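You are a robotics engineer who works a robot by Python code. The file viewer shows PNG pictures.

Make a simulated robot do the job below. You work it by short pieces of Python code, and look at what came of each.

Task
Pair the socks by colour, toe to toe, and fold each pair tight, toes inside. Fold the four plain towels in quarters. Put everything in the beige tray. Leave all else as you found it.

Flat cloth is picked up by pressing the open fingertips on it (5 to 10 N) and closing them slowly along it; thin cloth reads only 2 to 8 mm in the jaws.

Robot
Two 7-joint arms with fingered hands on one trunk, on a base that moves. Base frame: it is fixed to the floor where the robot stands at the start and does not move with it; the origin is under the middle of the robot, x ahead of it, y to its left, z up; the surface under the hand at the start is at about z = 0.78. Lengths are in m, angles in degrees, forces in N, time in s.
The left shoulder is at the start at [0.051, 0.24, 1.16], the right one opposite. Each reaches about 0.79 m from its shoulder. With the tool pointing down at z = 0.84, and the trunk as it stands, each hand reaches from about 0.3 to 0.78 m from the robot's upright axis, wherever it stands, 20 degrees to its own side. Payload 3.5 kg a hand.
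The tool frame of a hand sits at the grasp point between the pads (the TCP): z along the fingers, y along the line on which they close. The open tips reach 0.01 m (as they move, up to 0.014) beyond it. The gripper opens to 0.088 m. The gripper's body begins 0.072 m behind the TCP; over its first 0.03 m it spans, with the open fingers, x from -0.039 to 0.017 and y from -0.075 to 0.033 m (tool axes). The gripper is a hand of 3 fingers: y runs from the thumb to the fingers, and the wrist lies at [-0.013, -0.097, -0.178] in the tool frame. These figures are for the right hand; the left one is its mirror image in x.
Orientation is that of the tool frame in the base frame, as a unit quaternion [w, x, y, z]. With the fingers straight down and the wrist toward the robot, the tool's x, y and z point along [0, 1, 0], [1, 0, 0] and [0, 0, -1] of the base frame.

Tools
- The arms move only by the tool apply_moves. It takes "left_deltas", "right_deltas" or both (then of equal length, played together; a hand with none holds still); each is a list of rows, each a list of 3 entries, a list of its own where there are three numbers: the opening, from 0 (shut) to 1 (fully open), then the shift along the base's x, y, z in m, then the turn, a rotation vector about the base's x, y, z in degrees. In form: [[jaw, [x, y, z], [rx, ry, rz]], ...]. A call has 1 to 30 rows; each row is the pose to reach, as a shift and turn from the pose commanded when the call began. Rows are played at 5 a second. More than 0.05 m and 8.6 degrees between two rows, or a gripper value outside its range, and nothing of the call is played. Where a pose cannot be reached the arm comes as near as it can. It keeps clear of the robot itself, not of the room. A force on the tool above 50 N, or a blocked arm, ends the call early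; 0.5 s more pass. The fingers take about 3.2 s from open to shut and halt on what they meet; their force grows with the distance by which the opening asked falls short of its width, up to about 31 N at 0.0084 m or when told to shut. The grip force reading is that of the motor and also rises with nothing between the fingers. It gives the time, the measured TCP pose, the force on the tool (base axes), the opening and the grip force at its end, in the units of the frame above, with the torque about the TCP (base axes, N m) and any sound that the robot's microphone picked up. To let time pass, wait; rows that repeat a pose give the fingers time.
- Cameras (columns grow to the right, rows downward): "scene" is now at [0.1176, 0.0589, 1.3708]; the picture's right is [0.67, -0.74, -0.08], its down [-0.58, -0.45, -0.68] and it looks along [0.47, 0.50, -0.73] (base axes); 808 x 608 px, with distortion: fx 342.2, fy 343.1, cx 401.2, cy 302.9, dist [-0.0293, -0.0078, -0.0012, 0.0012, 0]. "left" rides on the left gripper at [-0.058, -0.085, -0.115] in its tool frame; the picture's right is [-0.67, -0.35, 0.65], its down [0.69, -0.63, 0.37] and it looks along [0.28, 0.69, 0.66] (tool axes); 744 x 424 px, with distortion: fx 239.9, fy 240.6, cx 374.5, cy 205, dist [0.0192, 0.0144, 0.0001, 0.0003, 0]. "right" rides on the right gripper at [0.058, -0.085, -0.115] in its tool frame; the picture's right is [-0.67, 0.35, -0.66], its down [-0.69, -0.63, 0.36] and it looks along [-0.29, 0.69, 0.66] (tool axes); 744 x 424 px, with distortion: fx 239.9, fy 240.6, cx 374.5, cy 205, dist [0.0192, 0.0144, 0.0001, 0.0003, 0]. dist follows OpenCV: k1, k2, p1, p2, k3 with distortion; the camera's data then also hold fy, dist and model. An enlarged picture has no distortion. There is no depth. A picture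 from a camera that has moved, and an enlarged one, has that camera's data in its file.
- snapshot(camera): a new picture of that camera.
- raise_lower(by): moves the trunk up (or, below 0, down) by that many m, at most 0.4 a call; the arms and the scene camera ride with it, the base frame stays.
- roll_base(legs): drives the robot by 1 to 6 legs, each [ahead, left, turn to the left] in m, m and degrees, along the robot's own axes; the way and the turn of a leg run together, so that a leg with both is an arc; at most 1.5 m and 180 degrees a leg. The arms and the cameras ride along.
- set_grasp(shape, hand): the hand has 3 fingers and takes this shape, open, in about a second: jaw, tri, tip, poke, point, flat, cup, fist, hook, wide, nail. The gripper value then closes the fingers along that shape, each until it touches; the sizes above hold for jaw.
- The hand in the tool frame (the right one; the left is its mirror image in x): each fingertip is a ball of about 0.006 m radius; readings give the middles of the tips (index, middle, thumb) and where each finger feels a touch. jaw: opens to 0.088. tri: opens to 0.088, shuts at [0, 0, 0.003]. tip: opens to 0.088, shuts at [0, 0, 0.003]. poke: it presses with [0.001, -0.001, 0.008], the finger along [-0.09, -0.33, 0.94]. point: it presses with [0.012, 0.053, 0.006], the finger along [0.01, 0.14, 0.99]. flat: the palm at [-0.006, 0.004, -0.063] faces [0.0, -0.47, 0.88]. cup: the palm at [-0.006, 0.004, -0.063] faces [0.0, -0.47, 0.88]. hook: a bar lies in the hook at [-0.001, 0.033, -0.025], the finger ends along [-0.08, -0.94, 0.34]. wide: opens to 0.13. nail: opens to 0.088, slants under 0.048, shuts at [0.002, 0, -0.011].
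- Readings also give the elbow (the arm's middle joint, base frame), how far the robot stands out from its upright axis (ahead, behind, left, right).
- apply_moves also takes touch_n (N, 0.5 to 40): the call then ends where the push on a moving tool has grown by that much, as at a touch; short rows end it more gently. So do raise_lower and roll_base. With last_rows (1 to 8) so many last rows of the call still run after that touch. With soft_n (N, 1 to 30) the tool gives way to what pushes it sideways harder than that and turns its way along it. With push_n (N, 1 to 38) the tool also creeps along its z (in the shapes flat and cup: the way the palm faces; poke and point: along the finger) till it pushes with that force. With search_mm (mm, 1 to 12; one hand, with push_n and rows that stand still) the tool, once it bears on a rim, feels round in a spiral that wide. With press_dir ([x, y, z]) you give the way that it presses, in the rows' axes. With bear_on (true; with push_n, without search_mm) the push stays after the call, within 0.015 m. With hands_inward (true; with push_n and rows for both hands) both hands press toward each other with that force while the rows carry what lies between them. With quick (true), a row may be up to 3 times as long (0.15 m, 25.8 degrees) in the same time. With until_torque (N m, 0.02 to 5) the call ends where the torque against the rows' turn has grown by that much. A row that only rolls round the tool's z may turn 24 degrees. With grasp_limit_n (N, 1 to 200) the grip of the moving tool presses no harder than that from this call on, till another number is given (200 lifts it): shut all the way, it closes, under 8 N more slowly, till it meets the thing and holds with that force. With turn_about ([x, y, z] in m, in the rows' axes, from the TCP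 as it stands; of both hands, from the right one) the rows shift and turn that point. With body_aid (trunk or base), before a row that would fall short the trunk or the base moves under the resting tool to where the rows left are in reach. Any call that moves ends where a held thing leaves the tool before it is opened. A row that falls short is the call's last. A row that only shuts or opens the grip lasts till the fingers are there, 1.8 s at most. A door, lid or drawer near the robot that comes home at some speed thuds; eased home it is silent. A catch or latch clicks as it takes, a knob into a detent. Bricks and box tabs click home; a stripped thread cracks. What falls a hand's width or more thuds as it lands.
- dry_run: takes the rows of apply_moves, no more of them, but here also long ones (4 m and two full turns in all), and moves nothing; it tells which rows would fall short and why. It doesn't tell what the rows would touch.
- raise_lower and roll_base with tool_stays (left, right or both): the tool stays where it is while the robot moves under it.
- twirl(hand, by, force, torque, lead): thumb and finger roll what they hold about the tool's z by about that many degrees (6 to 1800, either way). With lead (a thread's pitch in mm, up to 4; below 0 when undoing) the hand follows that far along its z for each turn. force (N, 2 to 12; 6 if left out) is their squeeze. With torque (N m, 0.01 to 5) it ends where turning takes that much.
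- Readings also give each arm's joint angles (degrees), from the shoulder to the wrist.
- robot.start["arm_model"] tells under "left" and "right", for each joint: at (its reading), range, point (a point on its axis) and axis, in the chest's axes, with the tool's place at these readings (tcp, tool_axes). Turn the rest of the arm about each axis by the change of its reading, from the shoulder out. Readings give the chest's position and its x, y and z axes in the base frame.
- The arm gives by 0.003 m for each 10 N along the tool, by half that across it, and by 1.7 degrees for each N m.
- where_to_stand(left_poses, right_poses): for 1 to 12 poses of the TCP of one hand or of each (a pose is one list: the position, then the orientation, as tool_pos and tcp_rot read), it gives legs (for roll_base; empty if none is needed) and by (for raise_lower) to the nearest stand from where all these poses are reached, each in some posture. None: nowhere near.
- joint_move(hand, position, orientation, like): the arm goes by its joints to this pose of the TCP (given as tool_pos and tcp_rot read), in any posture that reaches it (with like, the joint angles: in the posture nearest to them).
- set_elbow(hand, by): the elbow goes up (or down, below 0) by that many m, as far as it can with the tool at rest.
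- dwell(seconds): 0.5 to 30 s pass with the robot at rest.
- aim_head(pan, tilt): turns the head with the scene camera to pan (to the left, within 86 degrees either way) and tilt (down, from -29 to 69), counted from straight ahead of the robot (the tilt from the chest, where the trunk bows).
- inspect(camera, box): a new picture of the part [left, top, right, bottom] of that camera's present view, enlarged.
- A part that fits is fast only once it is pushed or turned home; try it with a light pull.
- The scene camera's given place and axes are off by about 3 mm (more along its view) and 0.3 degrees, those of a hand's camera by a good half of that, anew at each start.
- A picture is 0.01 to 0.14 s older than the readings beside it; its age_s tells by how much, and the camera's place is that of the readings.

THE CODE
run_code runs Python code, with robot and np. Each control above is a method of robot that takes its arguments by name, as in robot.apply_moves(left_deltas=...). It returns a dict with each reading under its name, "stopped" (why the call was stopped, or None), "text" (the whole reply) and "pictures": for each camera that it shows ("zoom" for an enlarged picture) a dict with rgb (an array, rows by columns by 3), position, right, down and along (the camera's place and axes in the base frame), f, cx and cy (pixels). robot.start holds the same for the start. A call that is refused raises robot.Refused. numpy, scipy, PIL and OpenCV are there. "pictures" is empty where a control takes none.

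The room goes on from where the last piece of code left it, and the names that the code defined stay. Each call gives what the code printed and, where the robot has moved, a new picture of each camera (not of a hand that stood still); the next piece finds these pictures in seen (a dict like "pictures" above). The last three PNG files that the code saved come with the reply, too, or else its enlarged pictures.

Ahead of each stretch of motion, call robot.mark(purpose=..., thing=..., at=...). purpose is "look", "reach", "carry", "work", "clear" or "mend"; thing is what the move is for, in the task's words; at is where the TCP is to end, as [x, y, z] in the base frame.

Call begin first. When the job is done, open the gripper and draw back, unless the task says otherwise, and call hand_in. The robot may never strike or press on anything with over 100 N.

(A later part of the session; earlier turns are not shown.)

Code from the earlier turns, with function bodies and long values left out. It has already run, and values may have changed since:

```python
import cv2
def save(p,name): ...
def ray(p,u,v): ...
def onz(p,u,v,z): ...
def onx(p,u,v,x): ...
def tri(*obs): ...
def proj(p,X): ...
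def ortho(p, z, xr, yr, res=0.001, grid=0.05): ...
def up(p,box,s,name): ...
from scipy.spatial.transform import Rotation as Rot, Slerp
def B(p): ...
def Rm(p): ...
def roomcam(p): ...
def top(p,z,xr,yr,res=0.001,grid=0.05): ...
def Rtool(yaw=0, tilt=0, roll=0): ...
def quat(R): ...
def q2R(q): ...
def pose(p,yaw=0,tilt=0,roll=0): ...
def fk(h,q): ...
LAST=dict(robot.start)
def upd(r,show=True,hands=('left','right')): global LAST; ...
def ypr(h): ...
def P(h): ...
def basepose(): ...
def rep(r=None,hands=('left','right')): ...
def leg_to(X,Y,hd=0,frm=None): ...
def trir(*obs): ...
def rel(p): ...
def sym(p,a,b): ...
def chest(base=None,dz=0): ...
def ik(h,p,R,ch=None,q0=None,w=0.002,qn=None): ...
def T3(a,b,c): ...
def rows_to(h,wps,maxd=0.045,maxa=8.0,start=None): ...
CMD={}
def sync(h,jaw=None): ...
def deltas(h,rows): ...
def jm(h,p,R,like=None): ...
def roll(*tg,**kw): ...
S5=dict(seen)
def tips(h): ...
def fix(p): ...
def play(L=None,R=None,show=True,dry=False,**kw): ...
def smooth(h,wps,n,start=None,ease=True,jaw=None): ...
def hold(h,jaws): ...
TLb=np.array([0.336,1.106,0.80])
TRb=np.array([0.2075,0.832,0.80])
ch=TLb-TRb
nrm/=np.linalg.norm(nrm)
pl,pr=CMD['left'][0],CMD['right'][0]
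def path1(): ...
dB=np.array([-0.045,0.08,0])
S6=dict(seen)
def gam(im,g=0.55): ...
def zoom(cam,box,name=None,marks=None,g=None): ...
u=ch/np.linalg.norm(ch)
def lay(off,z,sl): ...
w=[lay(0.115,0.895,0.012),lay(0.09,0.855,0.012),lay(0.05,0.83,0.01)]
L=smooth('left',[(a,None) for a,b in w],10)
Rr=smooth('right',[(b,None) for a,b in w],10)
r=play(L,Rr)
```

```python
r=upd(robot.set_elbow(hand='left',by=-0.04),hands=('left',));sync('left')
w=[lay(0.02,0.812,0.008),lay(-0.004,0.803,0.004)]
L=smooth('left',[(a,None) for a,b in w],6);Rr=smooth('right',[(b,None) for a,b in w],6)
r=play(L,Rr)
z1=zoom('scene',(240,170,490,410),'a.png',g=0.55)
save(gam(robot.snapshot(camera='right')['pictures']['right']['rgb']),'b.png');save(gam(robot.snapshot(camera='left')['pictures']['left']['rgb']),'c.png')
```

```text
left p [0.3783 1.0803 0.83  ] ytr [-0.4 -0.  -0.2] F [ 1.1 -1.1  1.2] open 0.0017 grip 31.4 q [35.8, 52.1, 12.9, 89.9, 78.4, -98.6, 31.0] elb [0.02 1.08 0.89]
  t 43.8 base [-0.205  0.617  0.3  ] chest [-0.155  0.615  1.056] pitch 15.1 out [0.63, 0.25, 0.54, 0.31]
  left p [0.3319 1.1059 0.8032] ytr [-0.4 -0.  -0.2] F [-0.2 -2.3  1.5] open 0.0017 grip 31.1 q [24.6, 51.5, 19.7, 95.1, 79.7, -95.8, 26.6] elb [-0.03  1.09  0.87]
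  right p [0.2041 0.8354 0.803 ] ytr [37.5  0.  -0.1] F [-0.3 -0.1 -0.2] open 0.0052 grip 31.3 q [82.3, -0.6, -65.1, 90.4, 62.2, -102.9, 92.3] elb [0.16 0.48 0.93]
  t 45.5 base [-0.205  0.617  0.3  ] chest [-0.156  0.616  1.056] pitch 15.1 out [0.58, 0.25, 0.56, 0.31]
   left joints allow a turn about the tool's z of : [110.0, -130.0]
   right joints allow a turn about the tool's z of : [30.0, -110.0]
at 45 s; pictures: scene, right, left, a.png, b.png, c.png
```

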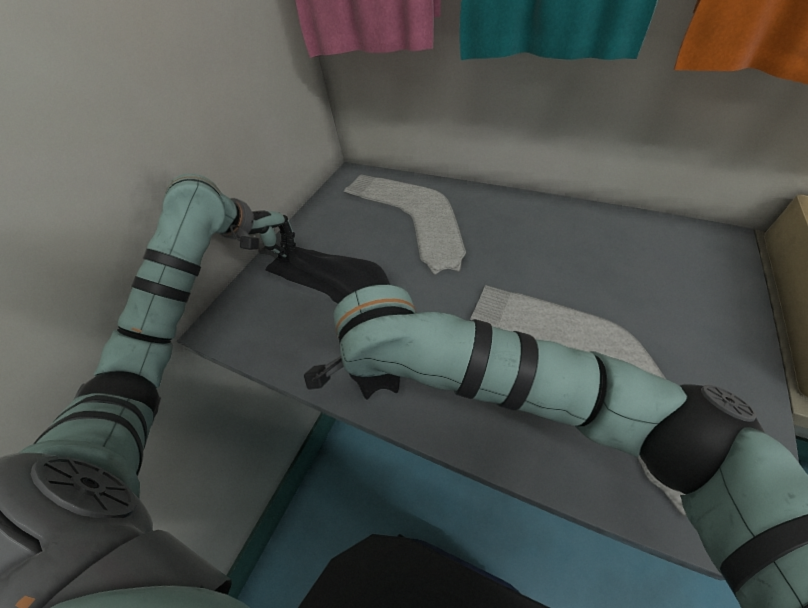

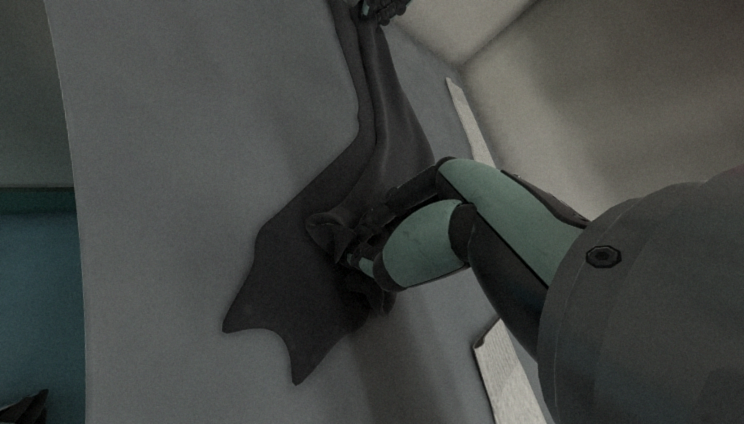

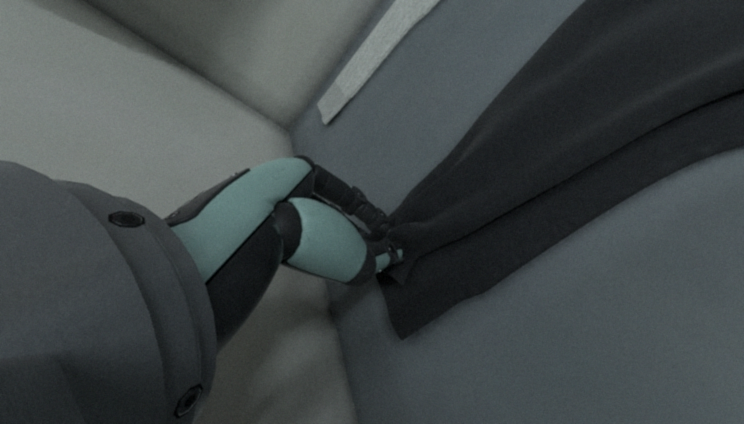

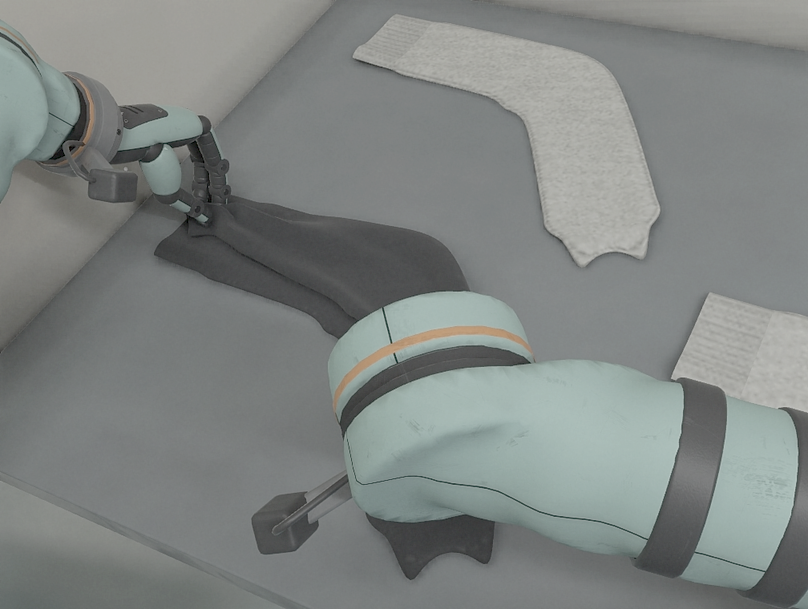

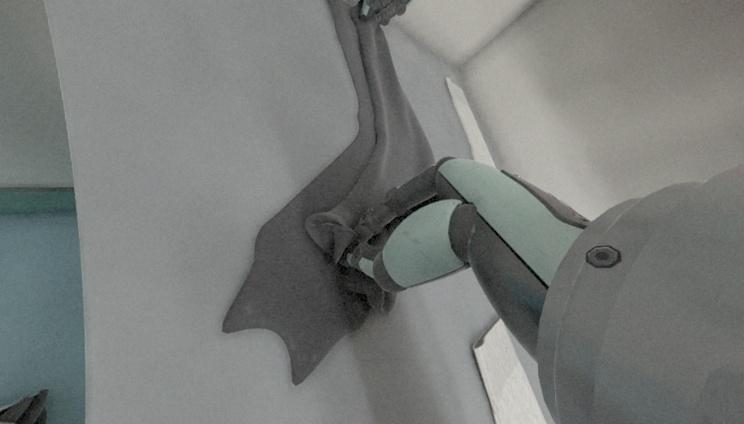

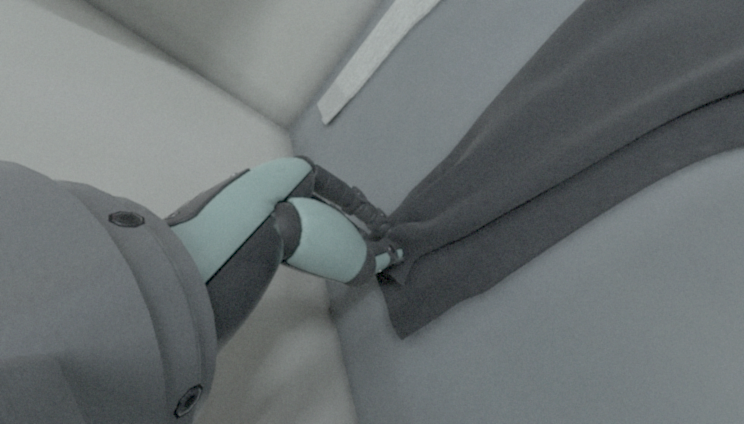

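```python
robot.mark(purpose='clear',thing='black sock',at=list(B([0.33,1.03,0.90])))
pl,Rl,_=CMD['left'];pr,Rr_,_=CMD['right'];ty=Rr_[:,1]
pl2=np.array([0.335,1.107,0.7955]);pr2=np.array([pr[0],pr[1]-0.002,0.7965])
L=[(0,pl2,Rl)]+[(j,pl2+[0,0.0002*i,0],Rl) for i,j in enumerate(np.linspace(0,0.66,12)[1:])]
Rr=[(0,pr2,Rr_)]+[(j,pr2-ty*0.026*j/0.66,Rr_) for j in np.linspace(0,0.66,12)[1:]]
L+=[L[-1]];Rr+=[Rr[-1]]
L+=smooth('left',[(pl2+[0,0,0.04],None),([0.37,1.05,0.90],None)],6,start=(L[-1][1],Rl,0.66))
Rr+=smooth('right',[(Rr[-1][1]+[0,0,0.04],None),([0.22,0.72,0.89],None)],6,start=(Rr[-1][1],Rr_,0.66))
r=play(L,Rr)
z1=zoom('scene',(240,170,490,410),'a.png',g=0.55)
```

```text
left p [0.3706 1.0501 0.9002] ytr [-0.3 -0.2  0. ] F [-1.2 -0.1  0.8] open 0.0577 grip 0.0 q [40.7, 59.2, 9.4, 96.7, 88.3, -108.3, 45.3] elb [0.03 1.09 0.93]
  right p [0.2189 0.72   0.89  ] ytr [37.6 -0.   0. ] F [-1.2 -0.2 -1.1] open 0.0603 grip 0.1 q [85.8, 20.8, -56.3, 115.3, 83.6, -115.9, 99.5] elb [0.19 0.38 0.97]
  t 49.7 base [-0.205  0.617  0.3  ] chest [-0.155  0.615  1.056] pitch 15.1 out [0.64, 0.25, 0.55, 0.31]
   left joints allow a turn about the tool's z of : [100.0, -80.0]
   right joints allow a turn about the tool's z of : [60.0, -130.0]
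at 50 s; pictures: scene, right, left, a.png
```

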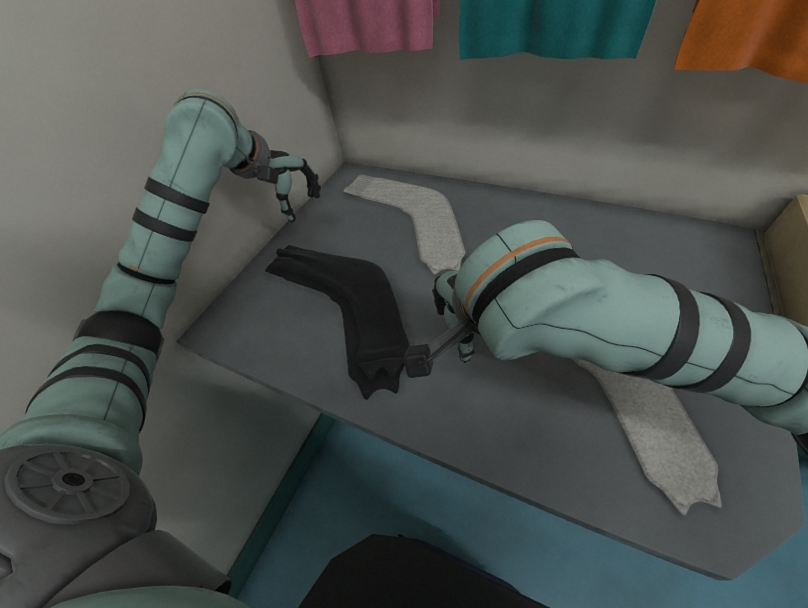

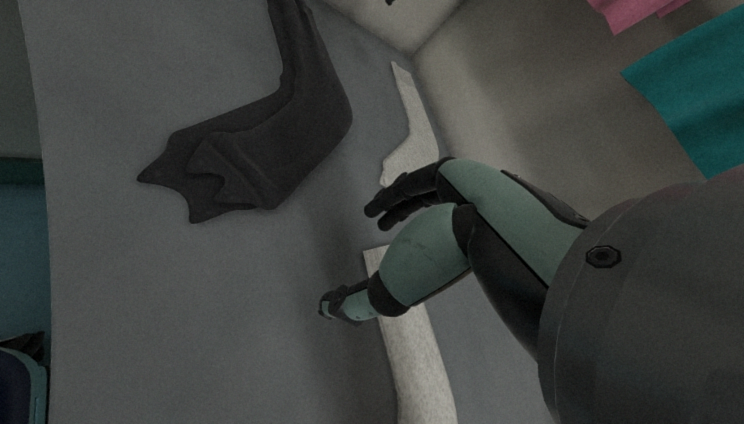

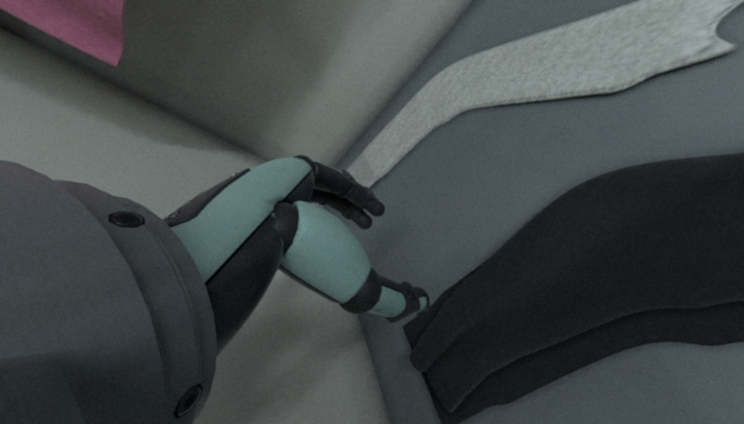

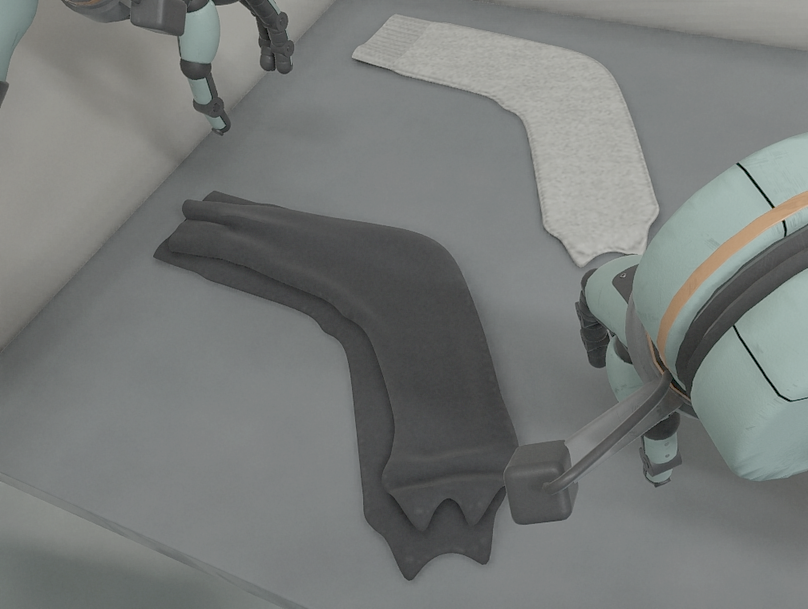

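```python
def snap(cam):
    p=robot.snapshot(camera=cam)['pictures'][cam]
    return fix(p) if cam=='scene' else p
def topz(cam,z,xr,yr,res=0.0005,grid=0.02,name='a.png',g=0.6,lab=None):
    # top view from an enlarged picture
    p=snap(cam)
    cs=np.array([[x,y,zz] for x in xr for y in yr for zz in (z,)])
    uv=proj(p,B(cs));H,W=p['rgb'].shape[:2]
    box=[max(0,uv[:,0].min()-4),max(0,uv[:,1].min()-4),min(W,uv[:,0].max()+4),min(H,uv[:,1].max()+4)]
    zp=zoom(cam,box);q=dict(zp)
    if g: q['rgb']=gam(zp['rgb'],g)
    save(top(q,z,xr,yr,res,grid),name);return zp
za=topz('scene',0.788,(0.10,0.44),(0.74,1.19),res=0.0004,name='a.png')
zb=topz('right',0.788,(0.10,0.44),(0.74,1.0),res=0.0004,name='b.png')
zc=zoom('right',(120,60,380,240),'c.png',g=0.55)
```

```text
at 50 s; pictures: a.png, b.png, c.png
```

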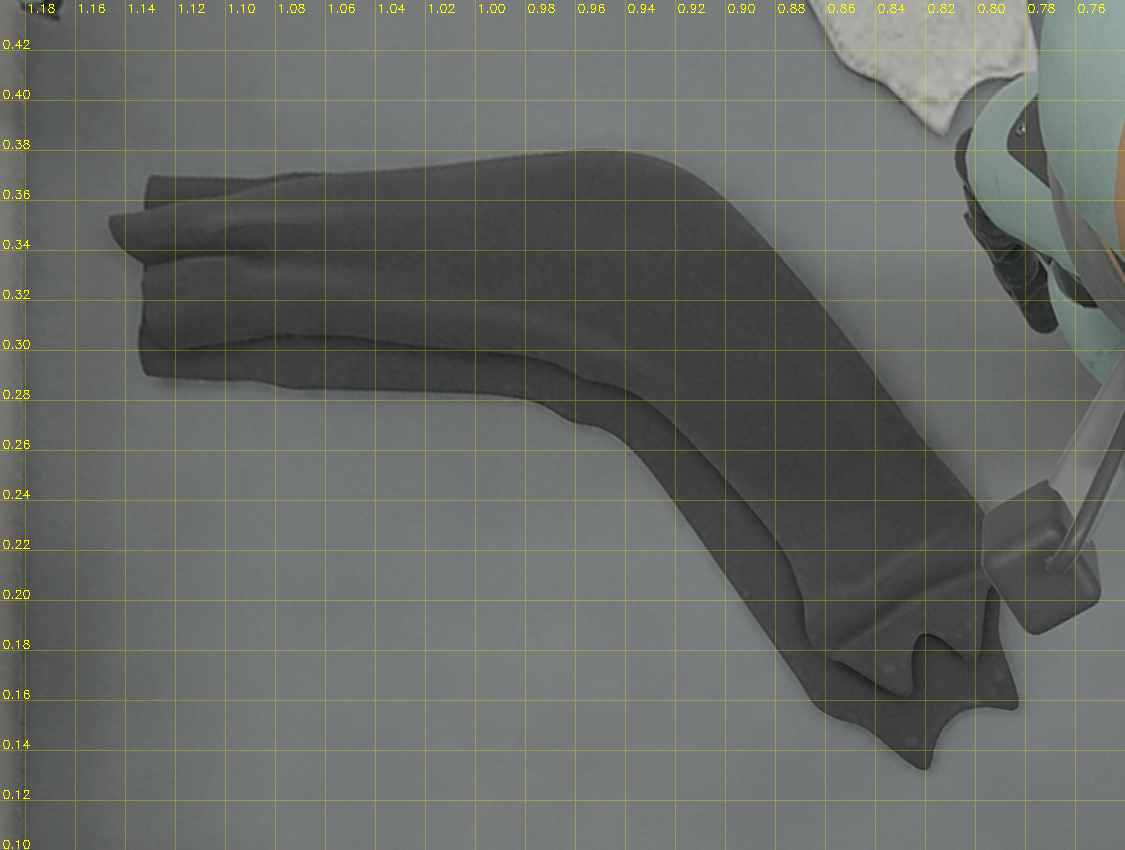

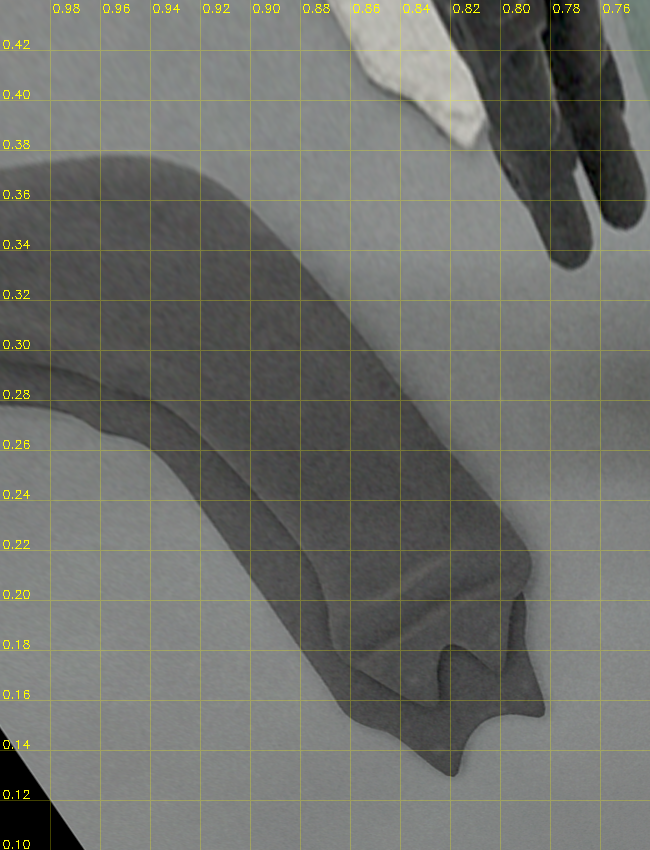

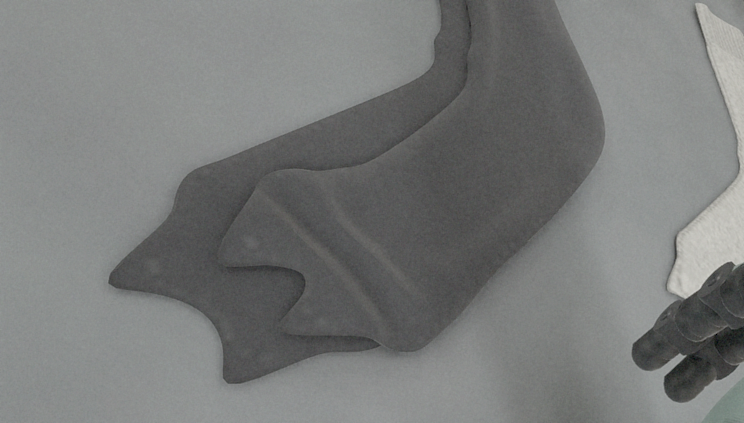

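```python
za=topz('scene',0.786,(0.36,0.70),(0.74,1.19),res=0.0005,name='a.png')
q=fix(S6['scene']);q['rgb']=gam(q['rgb'],0.7);save(top(q,0.786,(0.10,0.44),(0.34,0.79),0.0005,0.02),'b.png')
q=fix(S5['scene']);q['rgb']=gam(q['rgb'],0.7);save(top(q,0.786,(0.10,0.70),(0.34,1.19),0.0008,0.05),'c.png')
```

```text
at 50 s; pictures: a.png, b.png, c.png
```

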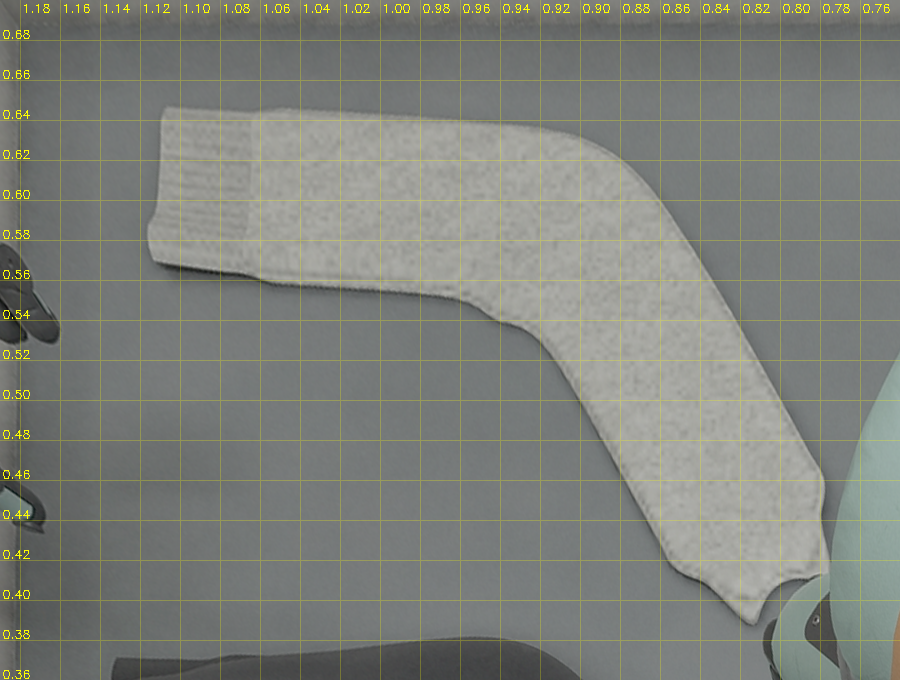

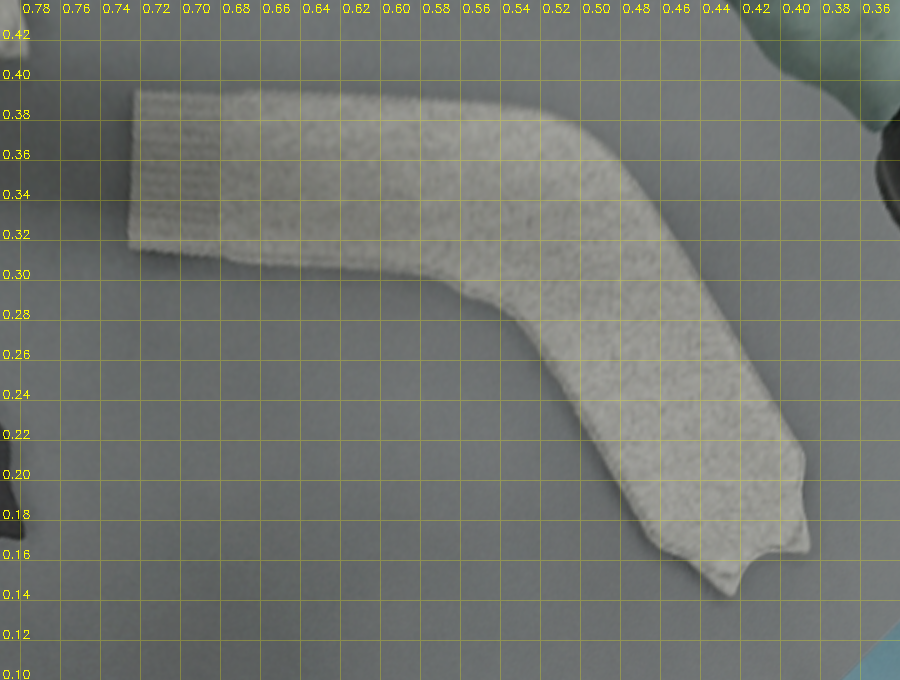

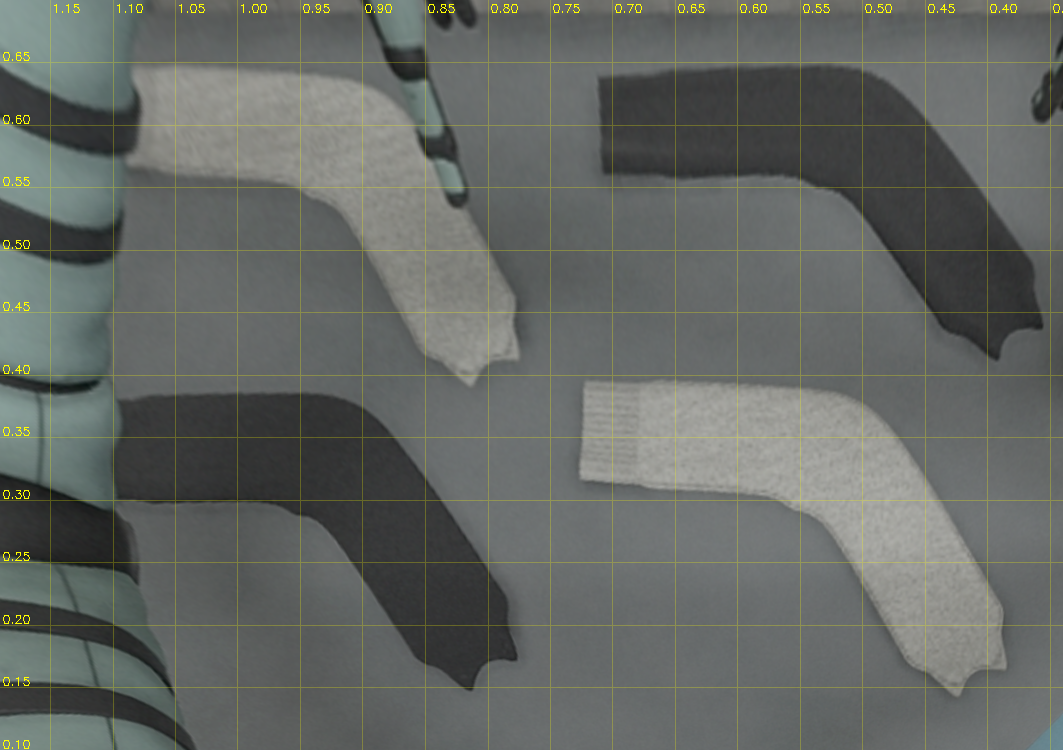

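```python
GL=np.array([0.598,1.075,0.795]);GR=np.array([0.442,0.820,0.795])
robot.mark(purpose='reach',thing='grey sock',at=list(B(GL)))
b=basepose();dB=np.array([-0.152-b[0],0.705-b[1],0])
L=smooth('left',[(GL-dB+[-0.035,-0.005,0.085],Rtool(3))],6,jaw=0.46);Rr=smooth('right',[(GR-dB+[-0.02,-0.005,0.085],Rtool(30))],6,jaw=0.46)
t=play(L,Rr,dry=True)
if 'short' not in t:
    r=play(L,Rr)
    r=upd(robot.raise_lower(by=-0.03));sync('left');sync('right')
    print(LAST['stands out'][2]+0.705)
    if LAST['stands out'][2]+0.705<1.17: r=roll((-0.152,0.705,0))
```

```text
['every row is in reach']
  left p [0.5109 0.9816 0.8804] ytr [ 3.1 -0.   0. ] F [-0.2 -0.4  0.2] open 0.0409 grip 0.1 q [67.9, 44.4, -8.4, 64.4, 66.5, -95.0, 38.0] elb [0.14 1.   0.96]
  right p [0.3695 0.7269 0.8802] ytr [30.1  0.2 -0.3] F [-1.  -0.4 -0.2] open 0.0394 grip 0.0 q [87.8, 16.5, -51.0, 82.8, 72.7, -98.1, 73.6] elb [0.19 0.41 0.98]
  t 51.4 base [-0.205  0.617  0.3  ] chest [-0.154  0.615  1.056] pitch 15.2 out [0.78, 0.25, 0.46, 0.3]
   left joints allow a turn about the tool's z of : [50.0, -80.0]
   right joints allow a turn about the tool's z of : [80.0, -90.0]
  left p [0.5097 0.9822 0.852 ] ytr [3.  0.1 0.2] F [ 1.3 -0.9  1.2] open 0.0409 grip 0.0 q [67.9, 45.9, -5.5, 70.2, 68.0, -99.6, 41.0] elb [0.15 1.01 0.91]
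  right p [0.3678 0.7261 0.852 ] ytr [30.   0.2 -0.3] F [-1.2 -0.2 -0.9] open 0.0394 grip 0.2 q [88.0, 15.8, -47.0, 86.9, 72.5, -105.1, 76.4] elb [0.2  0.41 0.93]
  t 52.4 base [-0.205  0.617  0.3  ] chest [-0.141  0.614  1.021] pitch 18.0 out [0.77, 0.25, 0.47, 0.3]
1.1749999999999998
at 52 s; pictures: scene, right, left
```

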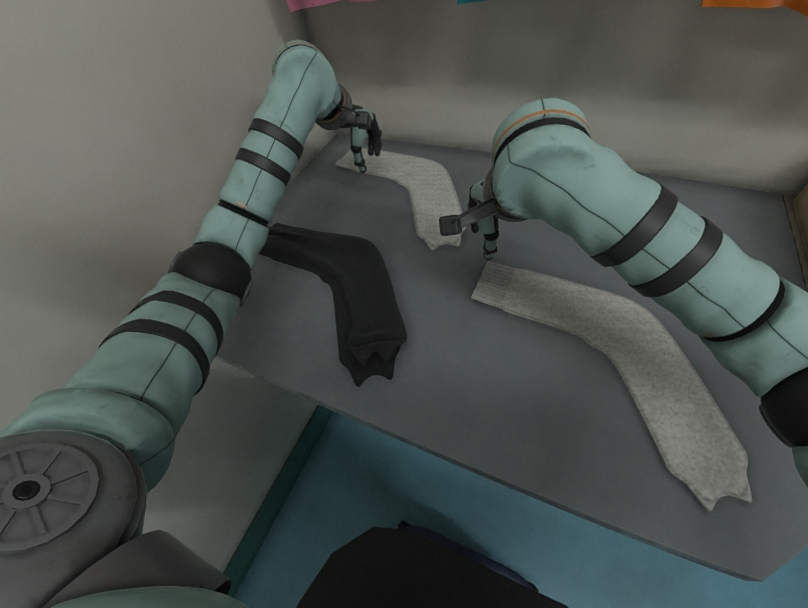

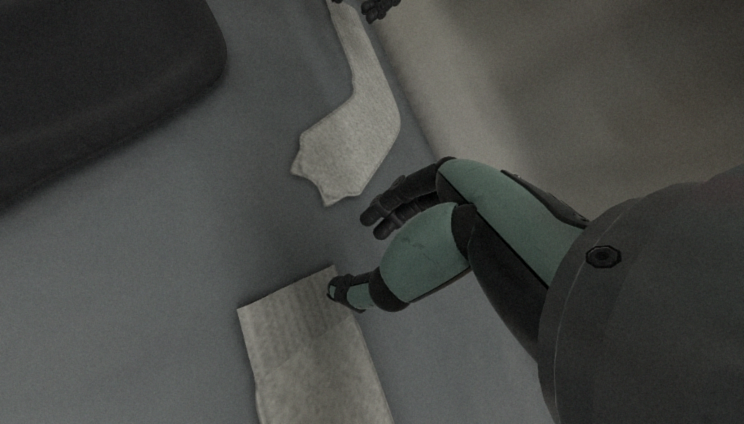

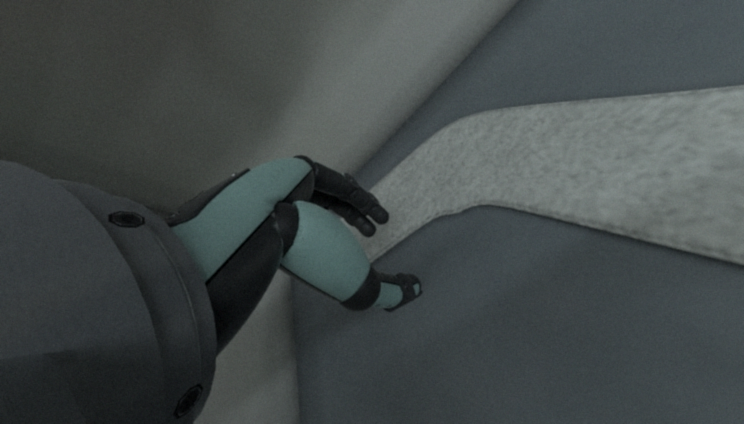

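```python
r=roll((-0.155,0.68,0))
L=smooth('left',[(GL+[-0.003,0,0.03],Rtool(3)),(GL,None)],5);Rr=smooth('right',[(GR+[-0.003,0,0.03],Rtool(30)),(GR,None)],5)
t=play(L,Rr,dry=True)
if 'short' not in t: r=play(L,Rr)
```

```text
left p [0.5626 1.0424 0.8509] ytr [3.  0.  0.2] F [ 0.3  0.3 -1.8] open 0.0409 grip 0.0 q [67.9, 45.8, -5.5, 70.3, 68.0, -99.7, 41.2] elb [0.2  1.07 0.91]
  right p [0.4204 0.7876 0.8508] ytr [29.9  0.1 -0.2] F [-0.4  0.1 -0.8] open 0.0394 grip 0.1 q [88.1, 15.8, -47.0, 86.9, 72.5, -105.1, 76.4] elb [0.26 0.47 0.93]
  t 54.1 base [-0.152  0.675 -0.1  ] chest [-0.088  0.676  1.021] pitch 18.1 out [0.77, 0.25, 0.47, 0.3]
['every row is in reach']
  left p [0.5986 1.0759 0.7943] ytr [ 3.  -0.1  0.2] F [ 0.4 -0.8  1.8] open 0.0412 grip 0.0 q [72.1, 43.4, -7.6, 49.2, 61.3, -81.4, 24.0] elb [0.22 1.05 0.92]
  right p [0.4425 0.8208 0.795 ] ytr [29.9 -0.  -0.3] F [-0.5 -0.1 -0.2] open 0.0394 grip 0.1 q [87.1, 9.1, -50.4, 73.1, 62.5, -91.7, 68.1] elb [0.25 0.5  0.92]
  t 55.6 base [-0.152  0.674 -0.1  ] chest [-0.088  0.677  1.021] pitch 18.1 out [0.81, 0.25, 0.46, 0.3]
   left joints allow a turn about the tool's z of : [20.0, -60.0]
   right joints allow a turn about the tool's z of : [50.0, -70.0]
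at 56 s; pictures: scene, right, left
```

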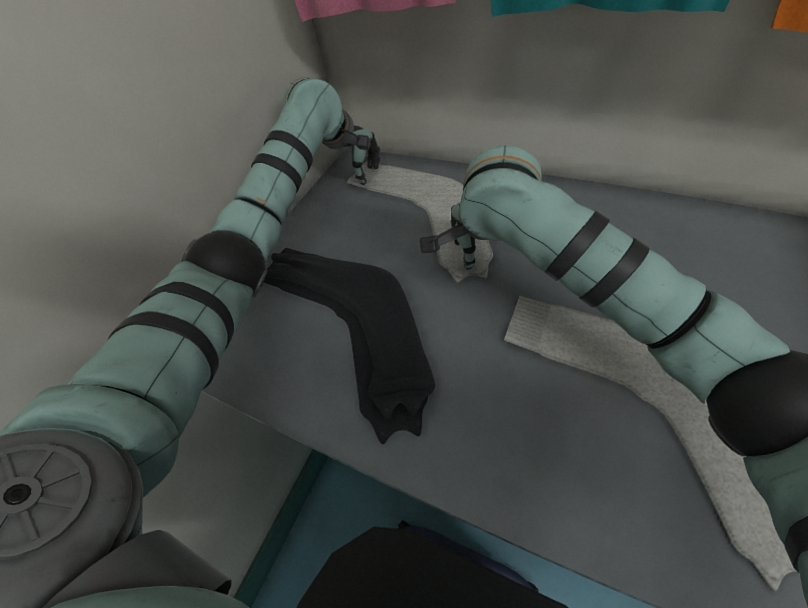

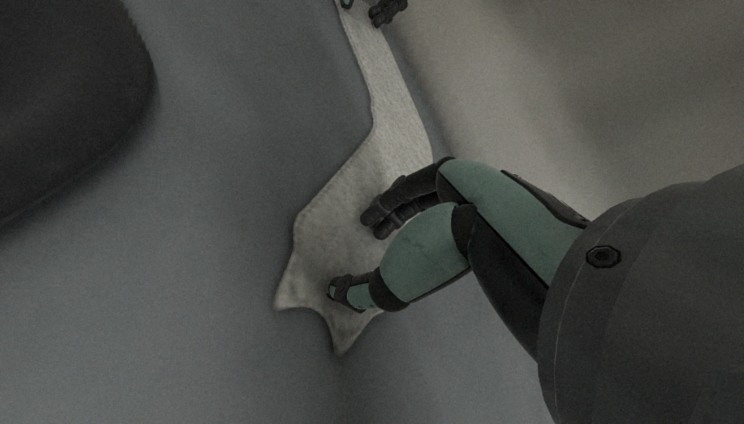

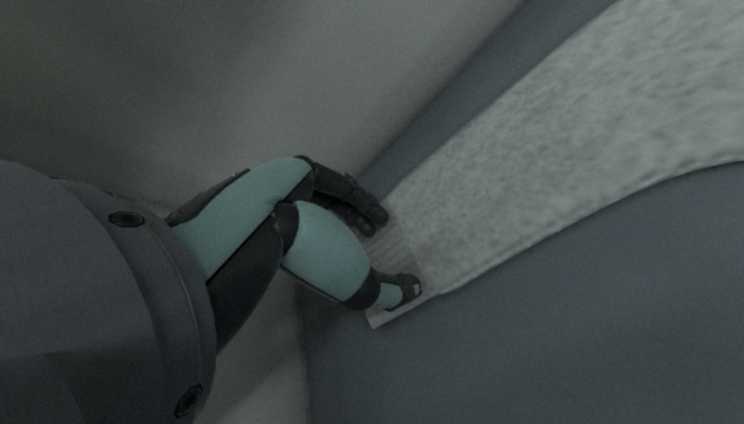

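```python
def pinch_rows(h,zc=0.7905,shift=0.0,n=10,npress=4):
    p,R,j=CMD[h];p1=np.array([p[0],p[1],zc]);ty=R[:,1]*[1,1,0]
    rows=[(j,p1,R)]*npress
    for i in range(1,n+1): rows.append((j*(1-i/n),p1+ty*shift*i/n,R))
    return rows+[rows[-1]]*2
r=play(pinch_rows('left'),pinch_rows('right',shift=0.017),push_n=7)
```

```text
left p [0.5984 1.0748 0.7902] ytr [2.9 0.3 0.1] F [-0.6 -0.9  7. ] open 0.0049 grip 31.0 q [72.0, 42.9, -7.7, 48.1, 60.8, -79.7, 22.9] elb [0.22 1.05 0.92]
  right p [0.4561 0.8291 0.7891] ytr [29.9  0.4 -0.2] F [-3.4 -0.2  7.5] open 0.0055 grip 30.4 q [88.5, 6.8, -50.4, 66.0, 60.9, -86.7, 63.7] elb [0.24 0.52 0.92]
  t 59.3 base [-0.152  0.674 -0.1  ] chest [-0.091  0.676  1.021] pitch 18.0 out [0.8, 0.25, 0.46, 0.31]
   left_mean force : [0.33, -0.48, 7.21]
   right_mean force : [-3.35, -0.76, 6.95]
   left joints allow a turn about the tool's z of : [20.0, -60.0]
   right joints allow a turn about the tool's z of : [50.0, -60.0]
at 59 s; pictures: scene, right, left
```

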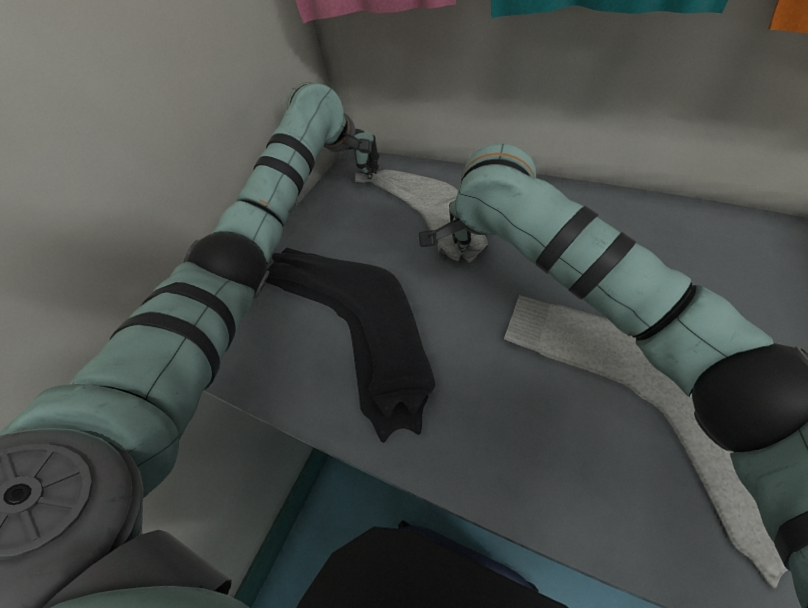

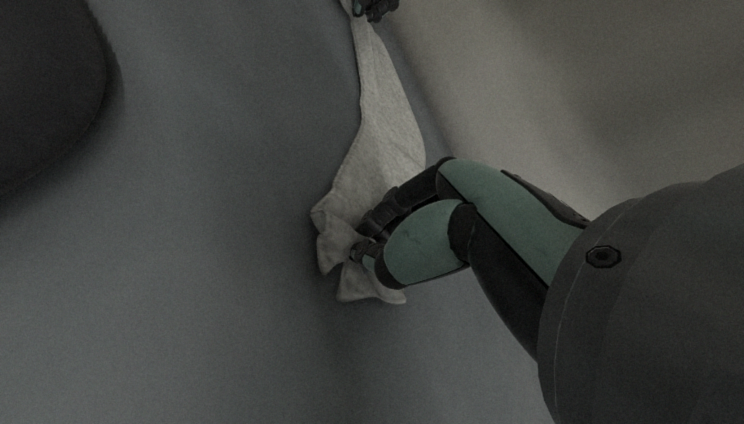

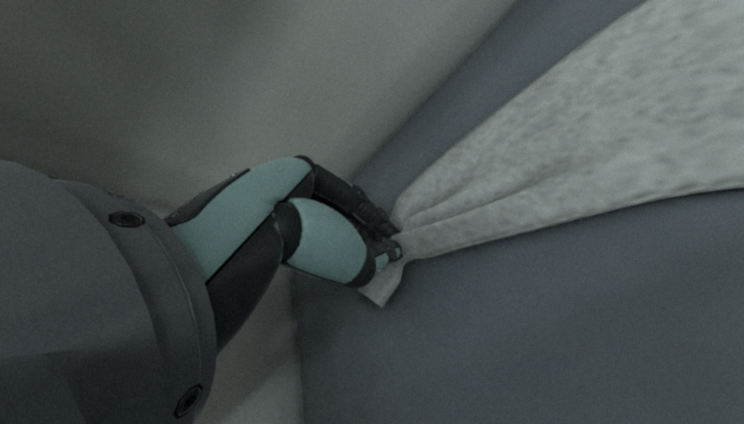

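```python
TLg=np.array([0.347,0.689,0.80]);TRg=np.array([0.210,0.441,0.80])
robot.mark(purpose='carry',thing='grey sock',at=list(B(TLg)))
def chestm(base,dz):
    # trunk model from the readings: dz is the raise_lower sum from the start
    zs=[-0.13,-0.10,0.0,0.215];x=np.interp(dz,zs,[0.064,0.05,0.007,-0.03]);z=np.interp(dz,zs,[1.021,1.056,1.164,1.38]);pt=np.interp(dz,zs,[18.05,15.1,7.1,0])
    Rz=Rot.from_euler('z',base[2],degrees=True).as_matrix()
    return Rz@np.array([x,0,z])+[base[0],base[1],0],Rz@Rot.from_euler('y',pt,degrees=True).as_matrix()
tests=[('left',TLg,3),('right',TRg,30),('right',[0.18,0.425,0.79],30),('right',[0.27,0.54,0.92],60),('right',[0.35,0.70,0.81],88),('left',[0.165,0.825,0.79],38),('left',[0.25,0.95,0.92],60),('left',[0.335,1.10,0.81],88),('left',[0.335,1.10,0.81],60)]
for bb,dz in(((-0.22,0.62,0),-0.07),((-0.26,0.62,0),-0.10),((-0.24,0.62,0),-0.03)):
    print(bb,dz)
    for h,p,y in tests: print('  ',h,p,y,*ik(h,p,Rtool(y),chestm(bb,dz),[40,35,-20,100,70,-90,50],0.01))
```

```text
(-0.22, 0.62, 0) -0.07
   left [0.347 0.689 0.8  ] 3 [  49.    15.1  -28.1   99.    44.3 -115.7   82.8] 0.0 0.0 [0.07 0.89 0.86]
   right [0.21  0.441 0.8  ] 30 [ 24.7  45.8 -19.8 132.7  68.3 -97.   51.3] 0.0 0.0 [-0.04  0.18  0.87]
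   right [0.18, 0.425, 0.79] 30 [ 16.7  47.5 -16.8 137.4  66.4 -94.2  48.7] 0.0 0.0 [-0.08  0.17  0.87]
   right [0.27, 0.54, 0.92] 60 [  59.1   40.3  -26.1  114.5   99.8 -105.5   36.9] 0.0 0.0 [0.1  0.24 0.95]
   right [0.35, 0.7, 0.81] 88 [ 70.5   4.5 -24.7  58.   86.6 -95.8 -18.4] 0.0 0.0 [0.13 0.43 0.94]
   left [0.165, 0.825, 0.79] 38 [  10.3   -4.   -15.2  138.2   16.8 -139.2   87.7] 0.0 0.0 [-0.13  0.83  0.78]
   left [0.25, 0.95, 0.92] 60 [  74.6   82.1  -58.1  126.7  111.2 -135.1  168.9] 0.0 0.0 [0.03 1.11 1.11]
   left [0.335, 1.1, 0.81] 88 [  45.7   24.8   17.6   81.5   28.  -137.   115.8] 0.0 0.0 [0.06 0.96 0.87]
   left [0.335, 1.1, 0.81] 60 [  35.1   41.3    4.9   91.4   48.2 -120.7   98.8] 0.0 0.0 [0.01 1.04 0.89]
(-0.26, 0.62, 0) -0.1
   left [0.347 0.689 0.8  ] 3 [  57.9   16.3  -25.8   94.6   49.  -117.7   82.7] 0.0 0.0 [0.07 0.88 0.85]
   right [0.21  0.441 0.8  ] 30 [  34.7   48.   -18.3  129.7   76.  -100.8   54.2] 0.0 0.0 [-0.03  0.18  0.86]
   right [0.18, 0.425, 0.79] 30 [ 27.   50.1 -15.  135.1  74.7 -98.7  52.7] 0.0 0.0 [-0.07  0.16  0.85]
   right [0.27, 0.54, 0.92] 60 [  67.5   40.1  -24.4  107.6  104.4 -108.6   36.1] 0.0 0.0 [0.1  0.25 0.94]
   right [0.35, 0.7, 0.81] 88 [ 80.4   4.1 -20.1  48.4  87.9 -97.8 -21.3] 0.0 0.0 [0.12 0.45 0.94]
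   left [0.165, 0.825, 0.79] 38 [  22.1  -10.    -8.1  136.5   17.1 -145.2   83. ] 0.0 0.0 [-0.11  0.79  0.76]
   left [0.25, 0.95, 0.92] 60 [  84.3   81.6  -60.   120.2  115.2 -136.4  165. ] 0.0 0.0 [0.02 1.1  1.09]
   left [0.335, 1.1, 0.81] 88 [  54.9   28.1   16.5   75.1   30.1 -139.   117.1] 0.0 0.0 [0.06 0.96 0.87]
   left [0.335, 1.1, 0.81] 60 [  44.4   44.3    3.    86.1   51.6 -123.1   99.7] 0.0 0.0 [0.01 1.04 0.88]
(-0.24, 0.62, 0) -0.03
   left [0.347 0.689 0.8  ] 3 [ 49.   15.7 -32.8  85.2  38.4 -98.5  77.1] 0.0 0.0 [0.04 0.89 0.92]
   right [0.21  0.441 0.8  ] 30 [ 23.1  41.5 -23.7 120.7  61.5 -86.9  41. ] 0.0 0.0 [-0.08  0.2   0.9 ]
   right [0.18, 0.425, 0.79] 30 [ 16.2  43.9 -21.7 125.3  59.9 -84.3  39.4] 0.0 0.0 [-0.11  0.18  0.9 ]
   right [0.27, 0.54, 0.92] 60 [  52.8   33.7  -25.8  104.4   92.4 -101.5   24.9] 0.0 0.0 [0.06 0.26 0.96]
   right [0.35, 0.7, 0.81] 88 [ 77.   -2.3 -18.2  26.9  81.9 -83.1 -41.9] 0.0001 0.0 [0.1  0.48 1.03]
   left [0.165, 0.825, 0.79] 38 [  10.3    5.1  -17.5  126.6   19.8 -130.    94.7] 0.0 0.0 [-0.15  0.87  0.83]
   left [0.25, 0.95, 0.92] 60 [  62.    71.4  -52.3  116.9   99.9 -135.   163. ] 0.0 0.0 [0.01 1.1  1.1 ]
   left [0.335, 1.1, 0.81] 88 [  46.3   34.3   -2.3   64.4   37.9 -123.2  124.5] 0.0 0.0 [0.03 0.99 0.95]
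   left [0.335, 1.1, 0.81] 60 [  37.5   42.9   -6.9   76.9   43.3 -104.7   97.5] 0.0 0.0 [-0.01  1.04  0.95]
at 59 s; pictures: none, as the robot has not moved
```

```python
ch=TLg-TRg;u=ch/np.linalg.norm(ch);nrm=np.array([u[1],-u[0],0])
heel=np.array([0.372,0.492,0.8]);print('heel off chord',(heel-TRg)@nrm)
def lay(off,z,sl): return TLg*[1,1,0]+nrm*off+[0,0,z]-u*sl/2, TRg*[1,1,0]+nrm*off+[0,0,z]+u*sl/2
b=basepose();dB=np.array([-0.21-b[0],0.62-b[1],0.07])
pl,pr=CMD['left'][0],CMD['right'][0]
a1,b1=lay(0.105,0.93,0.008)
L=smooth('left',[(pl+[-0.015,-0.012,0.06],None),(pl+[-0.04,-0.09,0.115],None),(a1-dB+[0,0,0.02],None)],13)
Rr=smooth('right',[(pr+[-0.012,-0.006,0.06],None),(pr+[-0.036,-0.084,0.115],None),(b1-dB+[0,0,0.02],None)],13)
t=play(L,Rr,dry=True)
if 'short' not in t:
    r=play(L,Rr)
    if not r['stopped']:
        r=upd(robot.raise_lower(by=0.07));sync('left');sync('right')
        r=roll((-0.21,0.62,0))
        upd(robot.aim_head(pan=0,tilt=42),False)
```

```text
heel off chord 0.11714113297139518
['every row is in reach']
  left p [0.4949 0.6893 0.8764] ytr [3.  0.  0.2] F [ 0.1 -0.3  1.4] open 0.0017 grip 30.8 q [81.7, 14.7, -26.9, 83.4, 64.3, -130.4, 94.0] elb [0.25 0.89 0.9 ]
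  right p [0.3626 0.4474 0.877 ] ytr [29.9  0.1 -0.1] F [-0.2  0.3 -0.7] open 0.0041 grip 31.2 q [50.0, 62.7, -8.4, 124.5, 101.4, -106.2, 56.1] elb [0.12 0.2  0.91]
  t 63.0 base [-0.152  0.674 -0.1  ] chest [-0.089  0.674  1.021] pitch 18.1 out [0.69, 0.25, 0.3, 0.55]
   left joints allow a turn about the tool's z of : [110.0, -60.0]
   right joints allow a turn about the tool's z of : [70.0, -90.0]
  left p [0.4952 0.6892 0.944 ] ytr [ 3. -0.  0.] F [ 0.  -0.5  2.5] open 0.0017 grip 30.9 q [73.4, -1.1, -8.6, 72.6, 37.4, -119.9, 70.9] elb [0.19 0.83 0.97]
  right p [0.3636 0.4472 0.9451] ytr [29.9 -0.3  0. ] F [-0.5 -0.2  0. ] open 0.0041 grip 31.0 q [59.5, 75.8, -36.7, 117.3, 96.2, -78.1, 47.3] elb [0.09 0.18 1.08]
  t 64.5 base [-0.152  0.674 -0.1  ] chest [-0.122  0.674  1.101] pitch 11.6 out [0.69, 0.25, 0.31, 0.57]
  left p [0.4371 0.6351 0.9455] ytr [ 3.   0.2 -0. ] F [-1.4 -0.9 -0.3] open 0.0017 grip 31.4 q [73.4, -1.0, -8.5, 73.0, 37.5, -120.3, 71.0] elb [0.14 0.78 0.97]
  right p [0.3062 0.3926 0.9464] ytr [29.9 -0.1 -0.1] F [-0.1  0.2 -0.2] open 0.0041 grip 30.8 q [59.6, 75.8, -36.6, 117.5, 96.3, -78.2, 47.5] elb [0.03 0.13 1.08]
  t 66.6 base [-0.218  0.619  0.4  ] chest [-0.18   0.618  1.101] pitch 11.6 out [0.69, 0.26, 0.31, 0.57]
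at 68 s; pictures: scene, right, left
```

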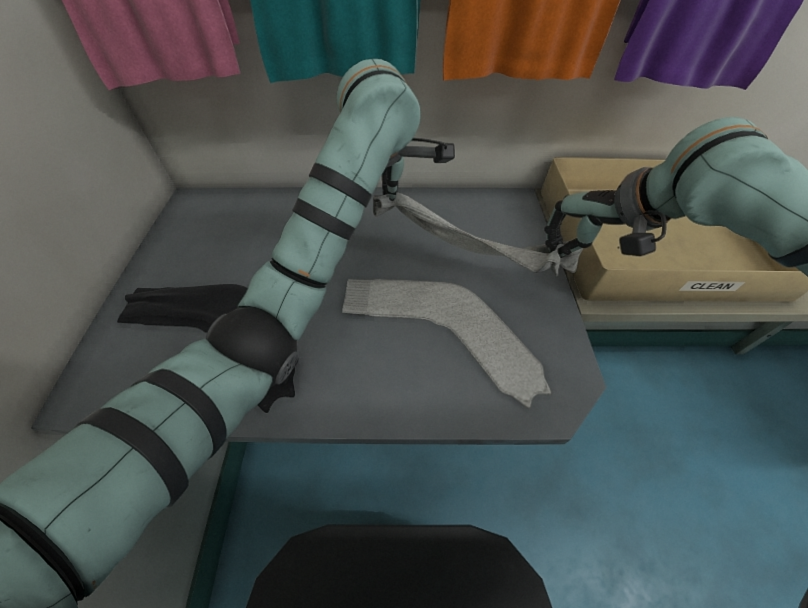

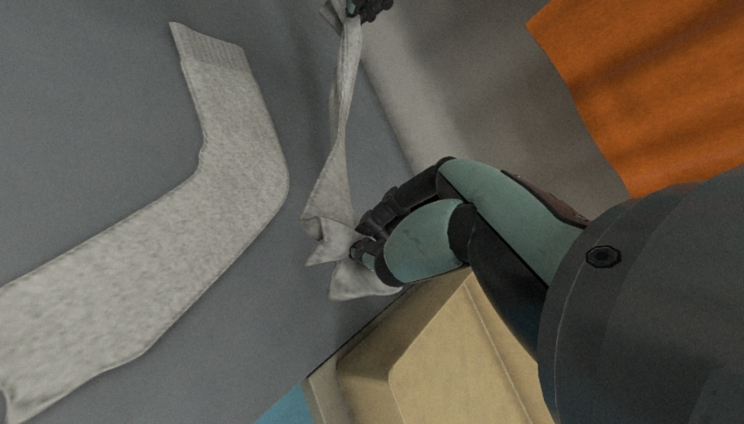

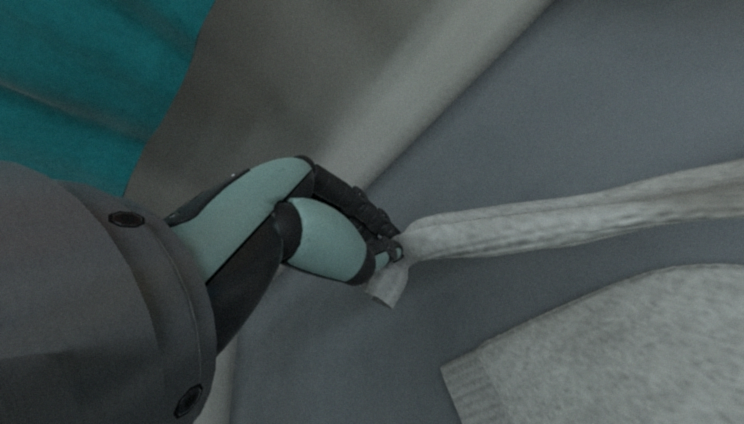

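```python
w=[lay(0.07,0.88,0.008),lay(0.035,0.838,0.006),lay(0.008,0.812,0.003),lay(-0.002,0.801,0.0)]
L=smooth('left',[(a,None) for a,b in w],12);Rr=smooth('right',[(b,None) for a,b in w],12)
t=play(L,Rr,dry=True)
if 'short' not in t: r=play(L,Rr)
z1=zoom('scene',(320,240,600,430),'a.png',g=0.7)
```

```text
['every row is in reach']
  left p [0.3449 0.6906 0.8018] ytr [ 3.   0.2 -0. ] F [ 1.7 -1.3  2.4] open 0.0017 grip 31.3 q [47.1, 16.2, -30.6, 99.9, 44.0, -114.2, 84.0] elb [0.07 0.9  0.87]
  right p [0.208  0.4422 0.8012] ytr [30.1 -0.1 -0.1] F [-1.   0.  -0.3] open 0.0041 grip 30.8 q [37.9, 67.1, -44.1, 134.1, 60.0, -74.2, 64.3] elb [-0.    0.13  0.99]
  t 71.1 base [-0.217  0.619  0.4  ] chest [-0.18   0.619  1.1  ] pitch 11.6 out [0.6, 0.26, 0.34, 0.56]
   left joints allow a turn about the tool's z of : [160.0, -60.0]
   right joints allow a turn about the tool's z of : [60.0, -290.0]
at 71 s; pictures: scene, right, left, a.png
```

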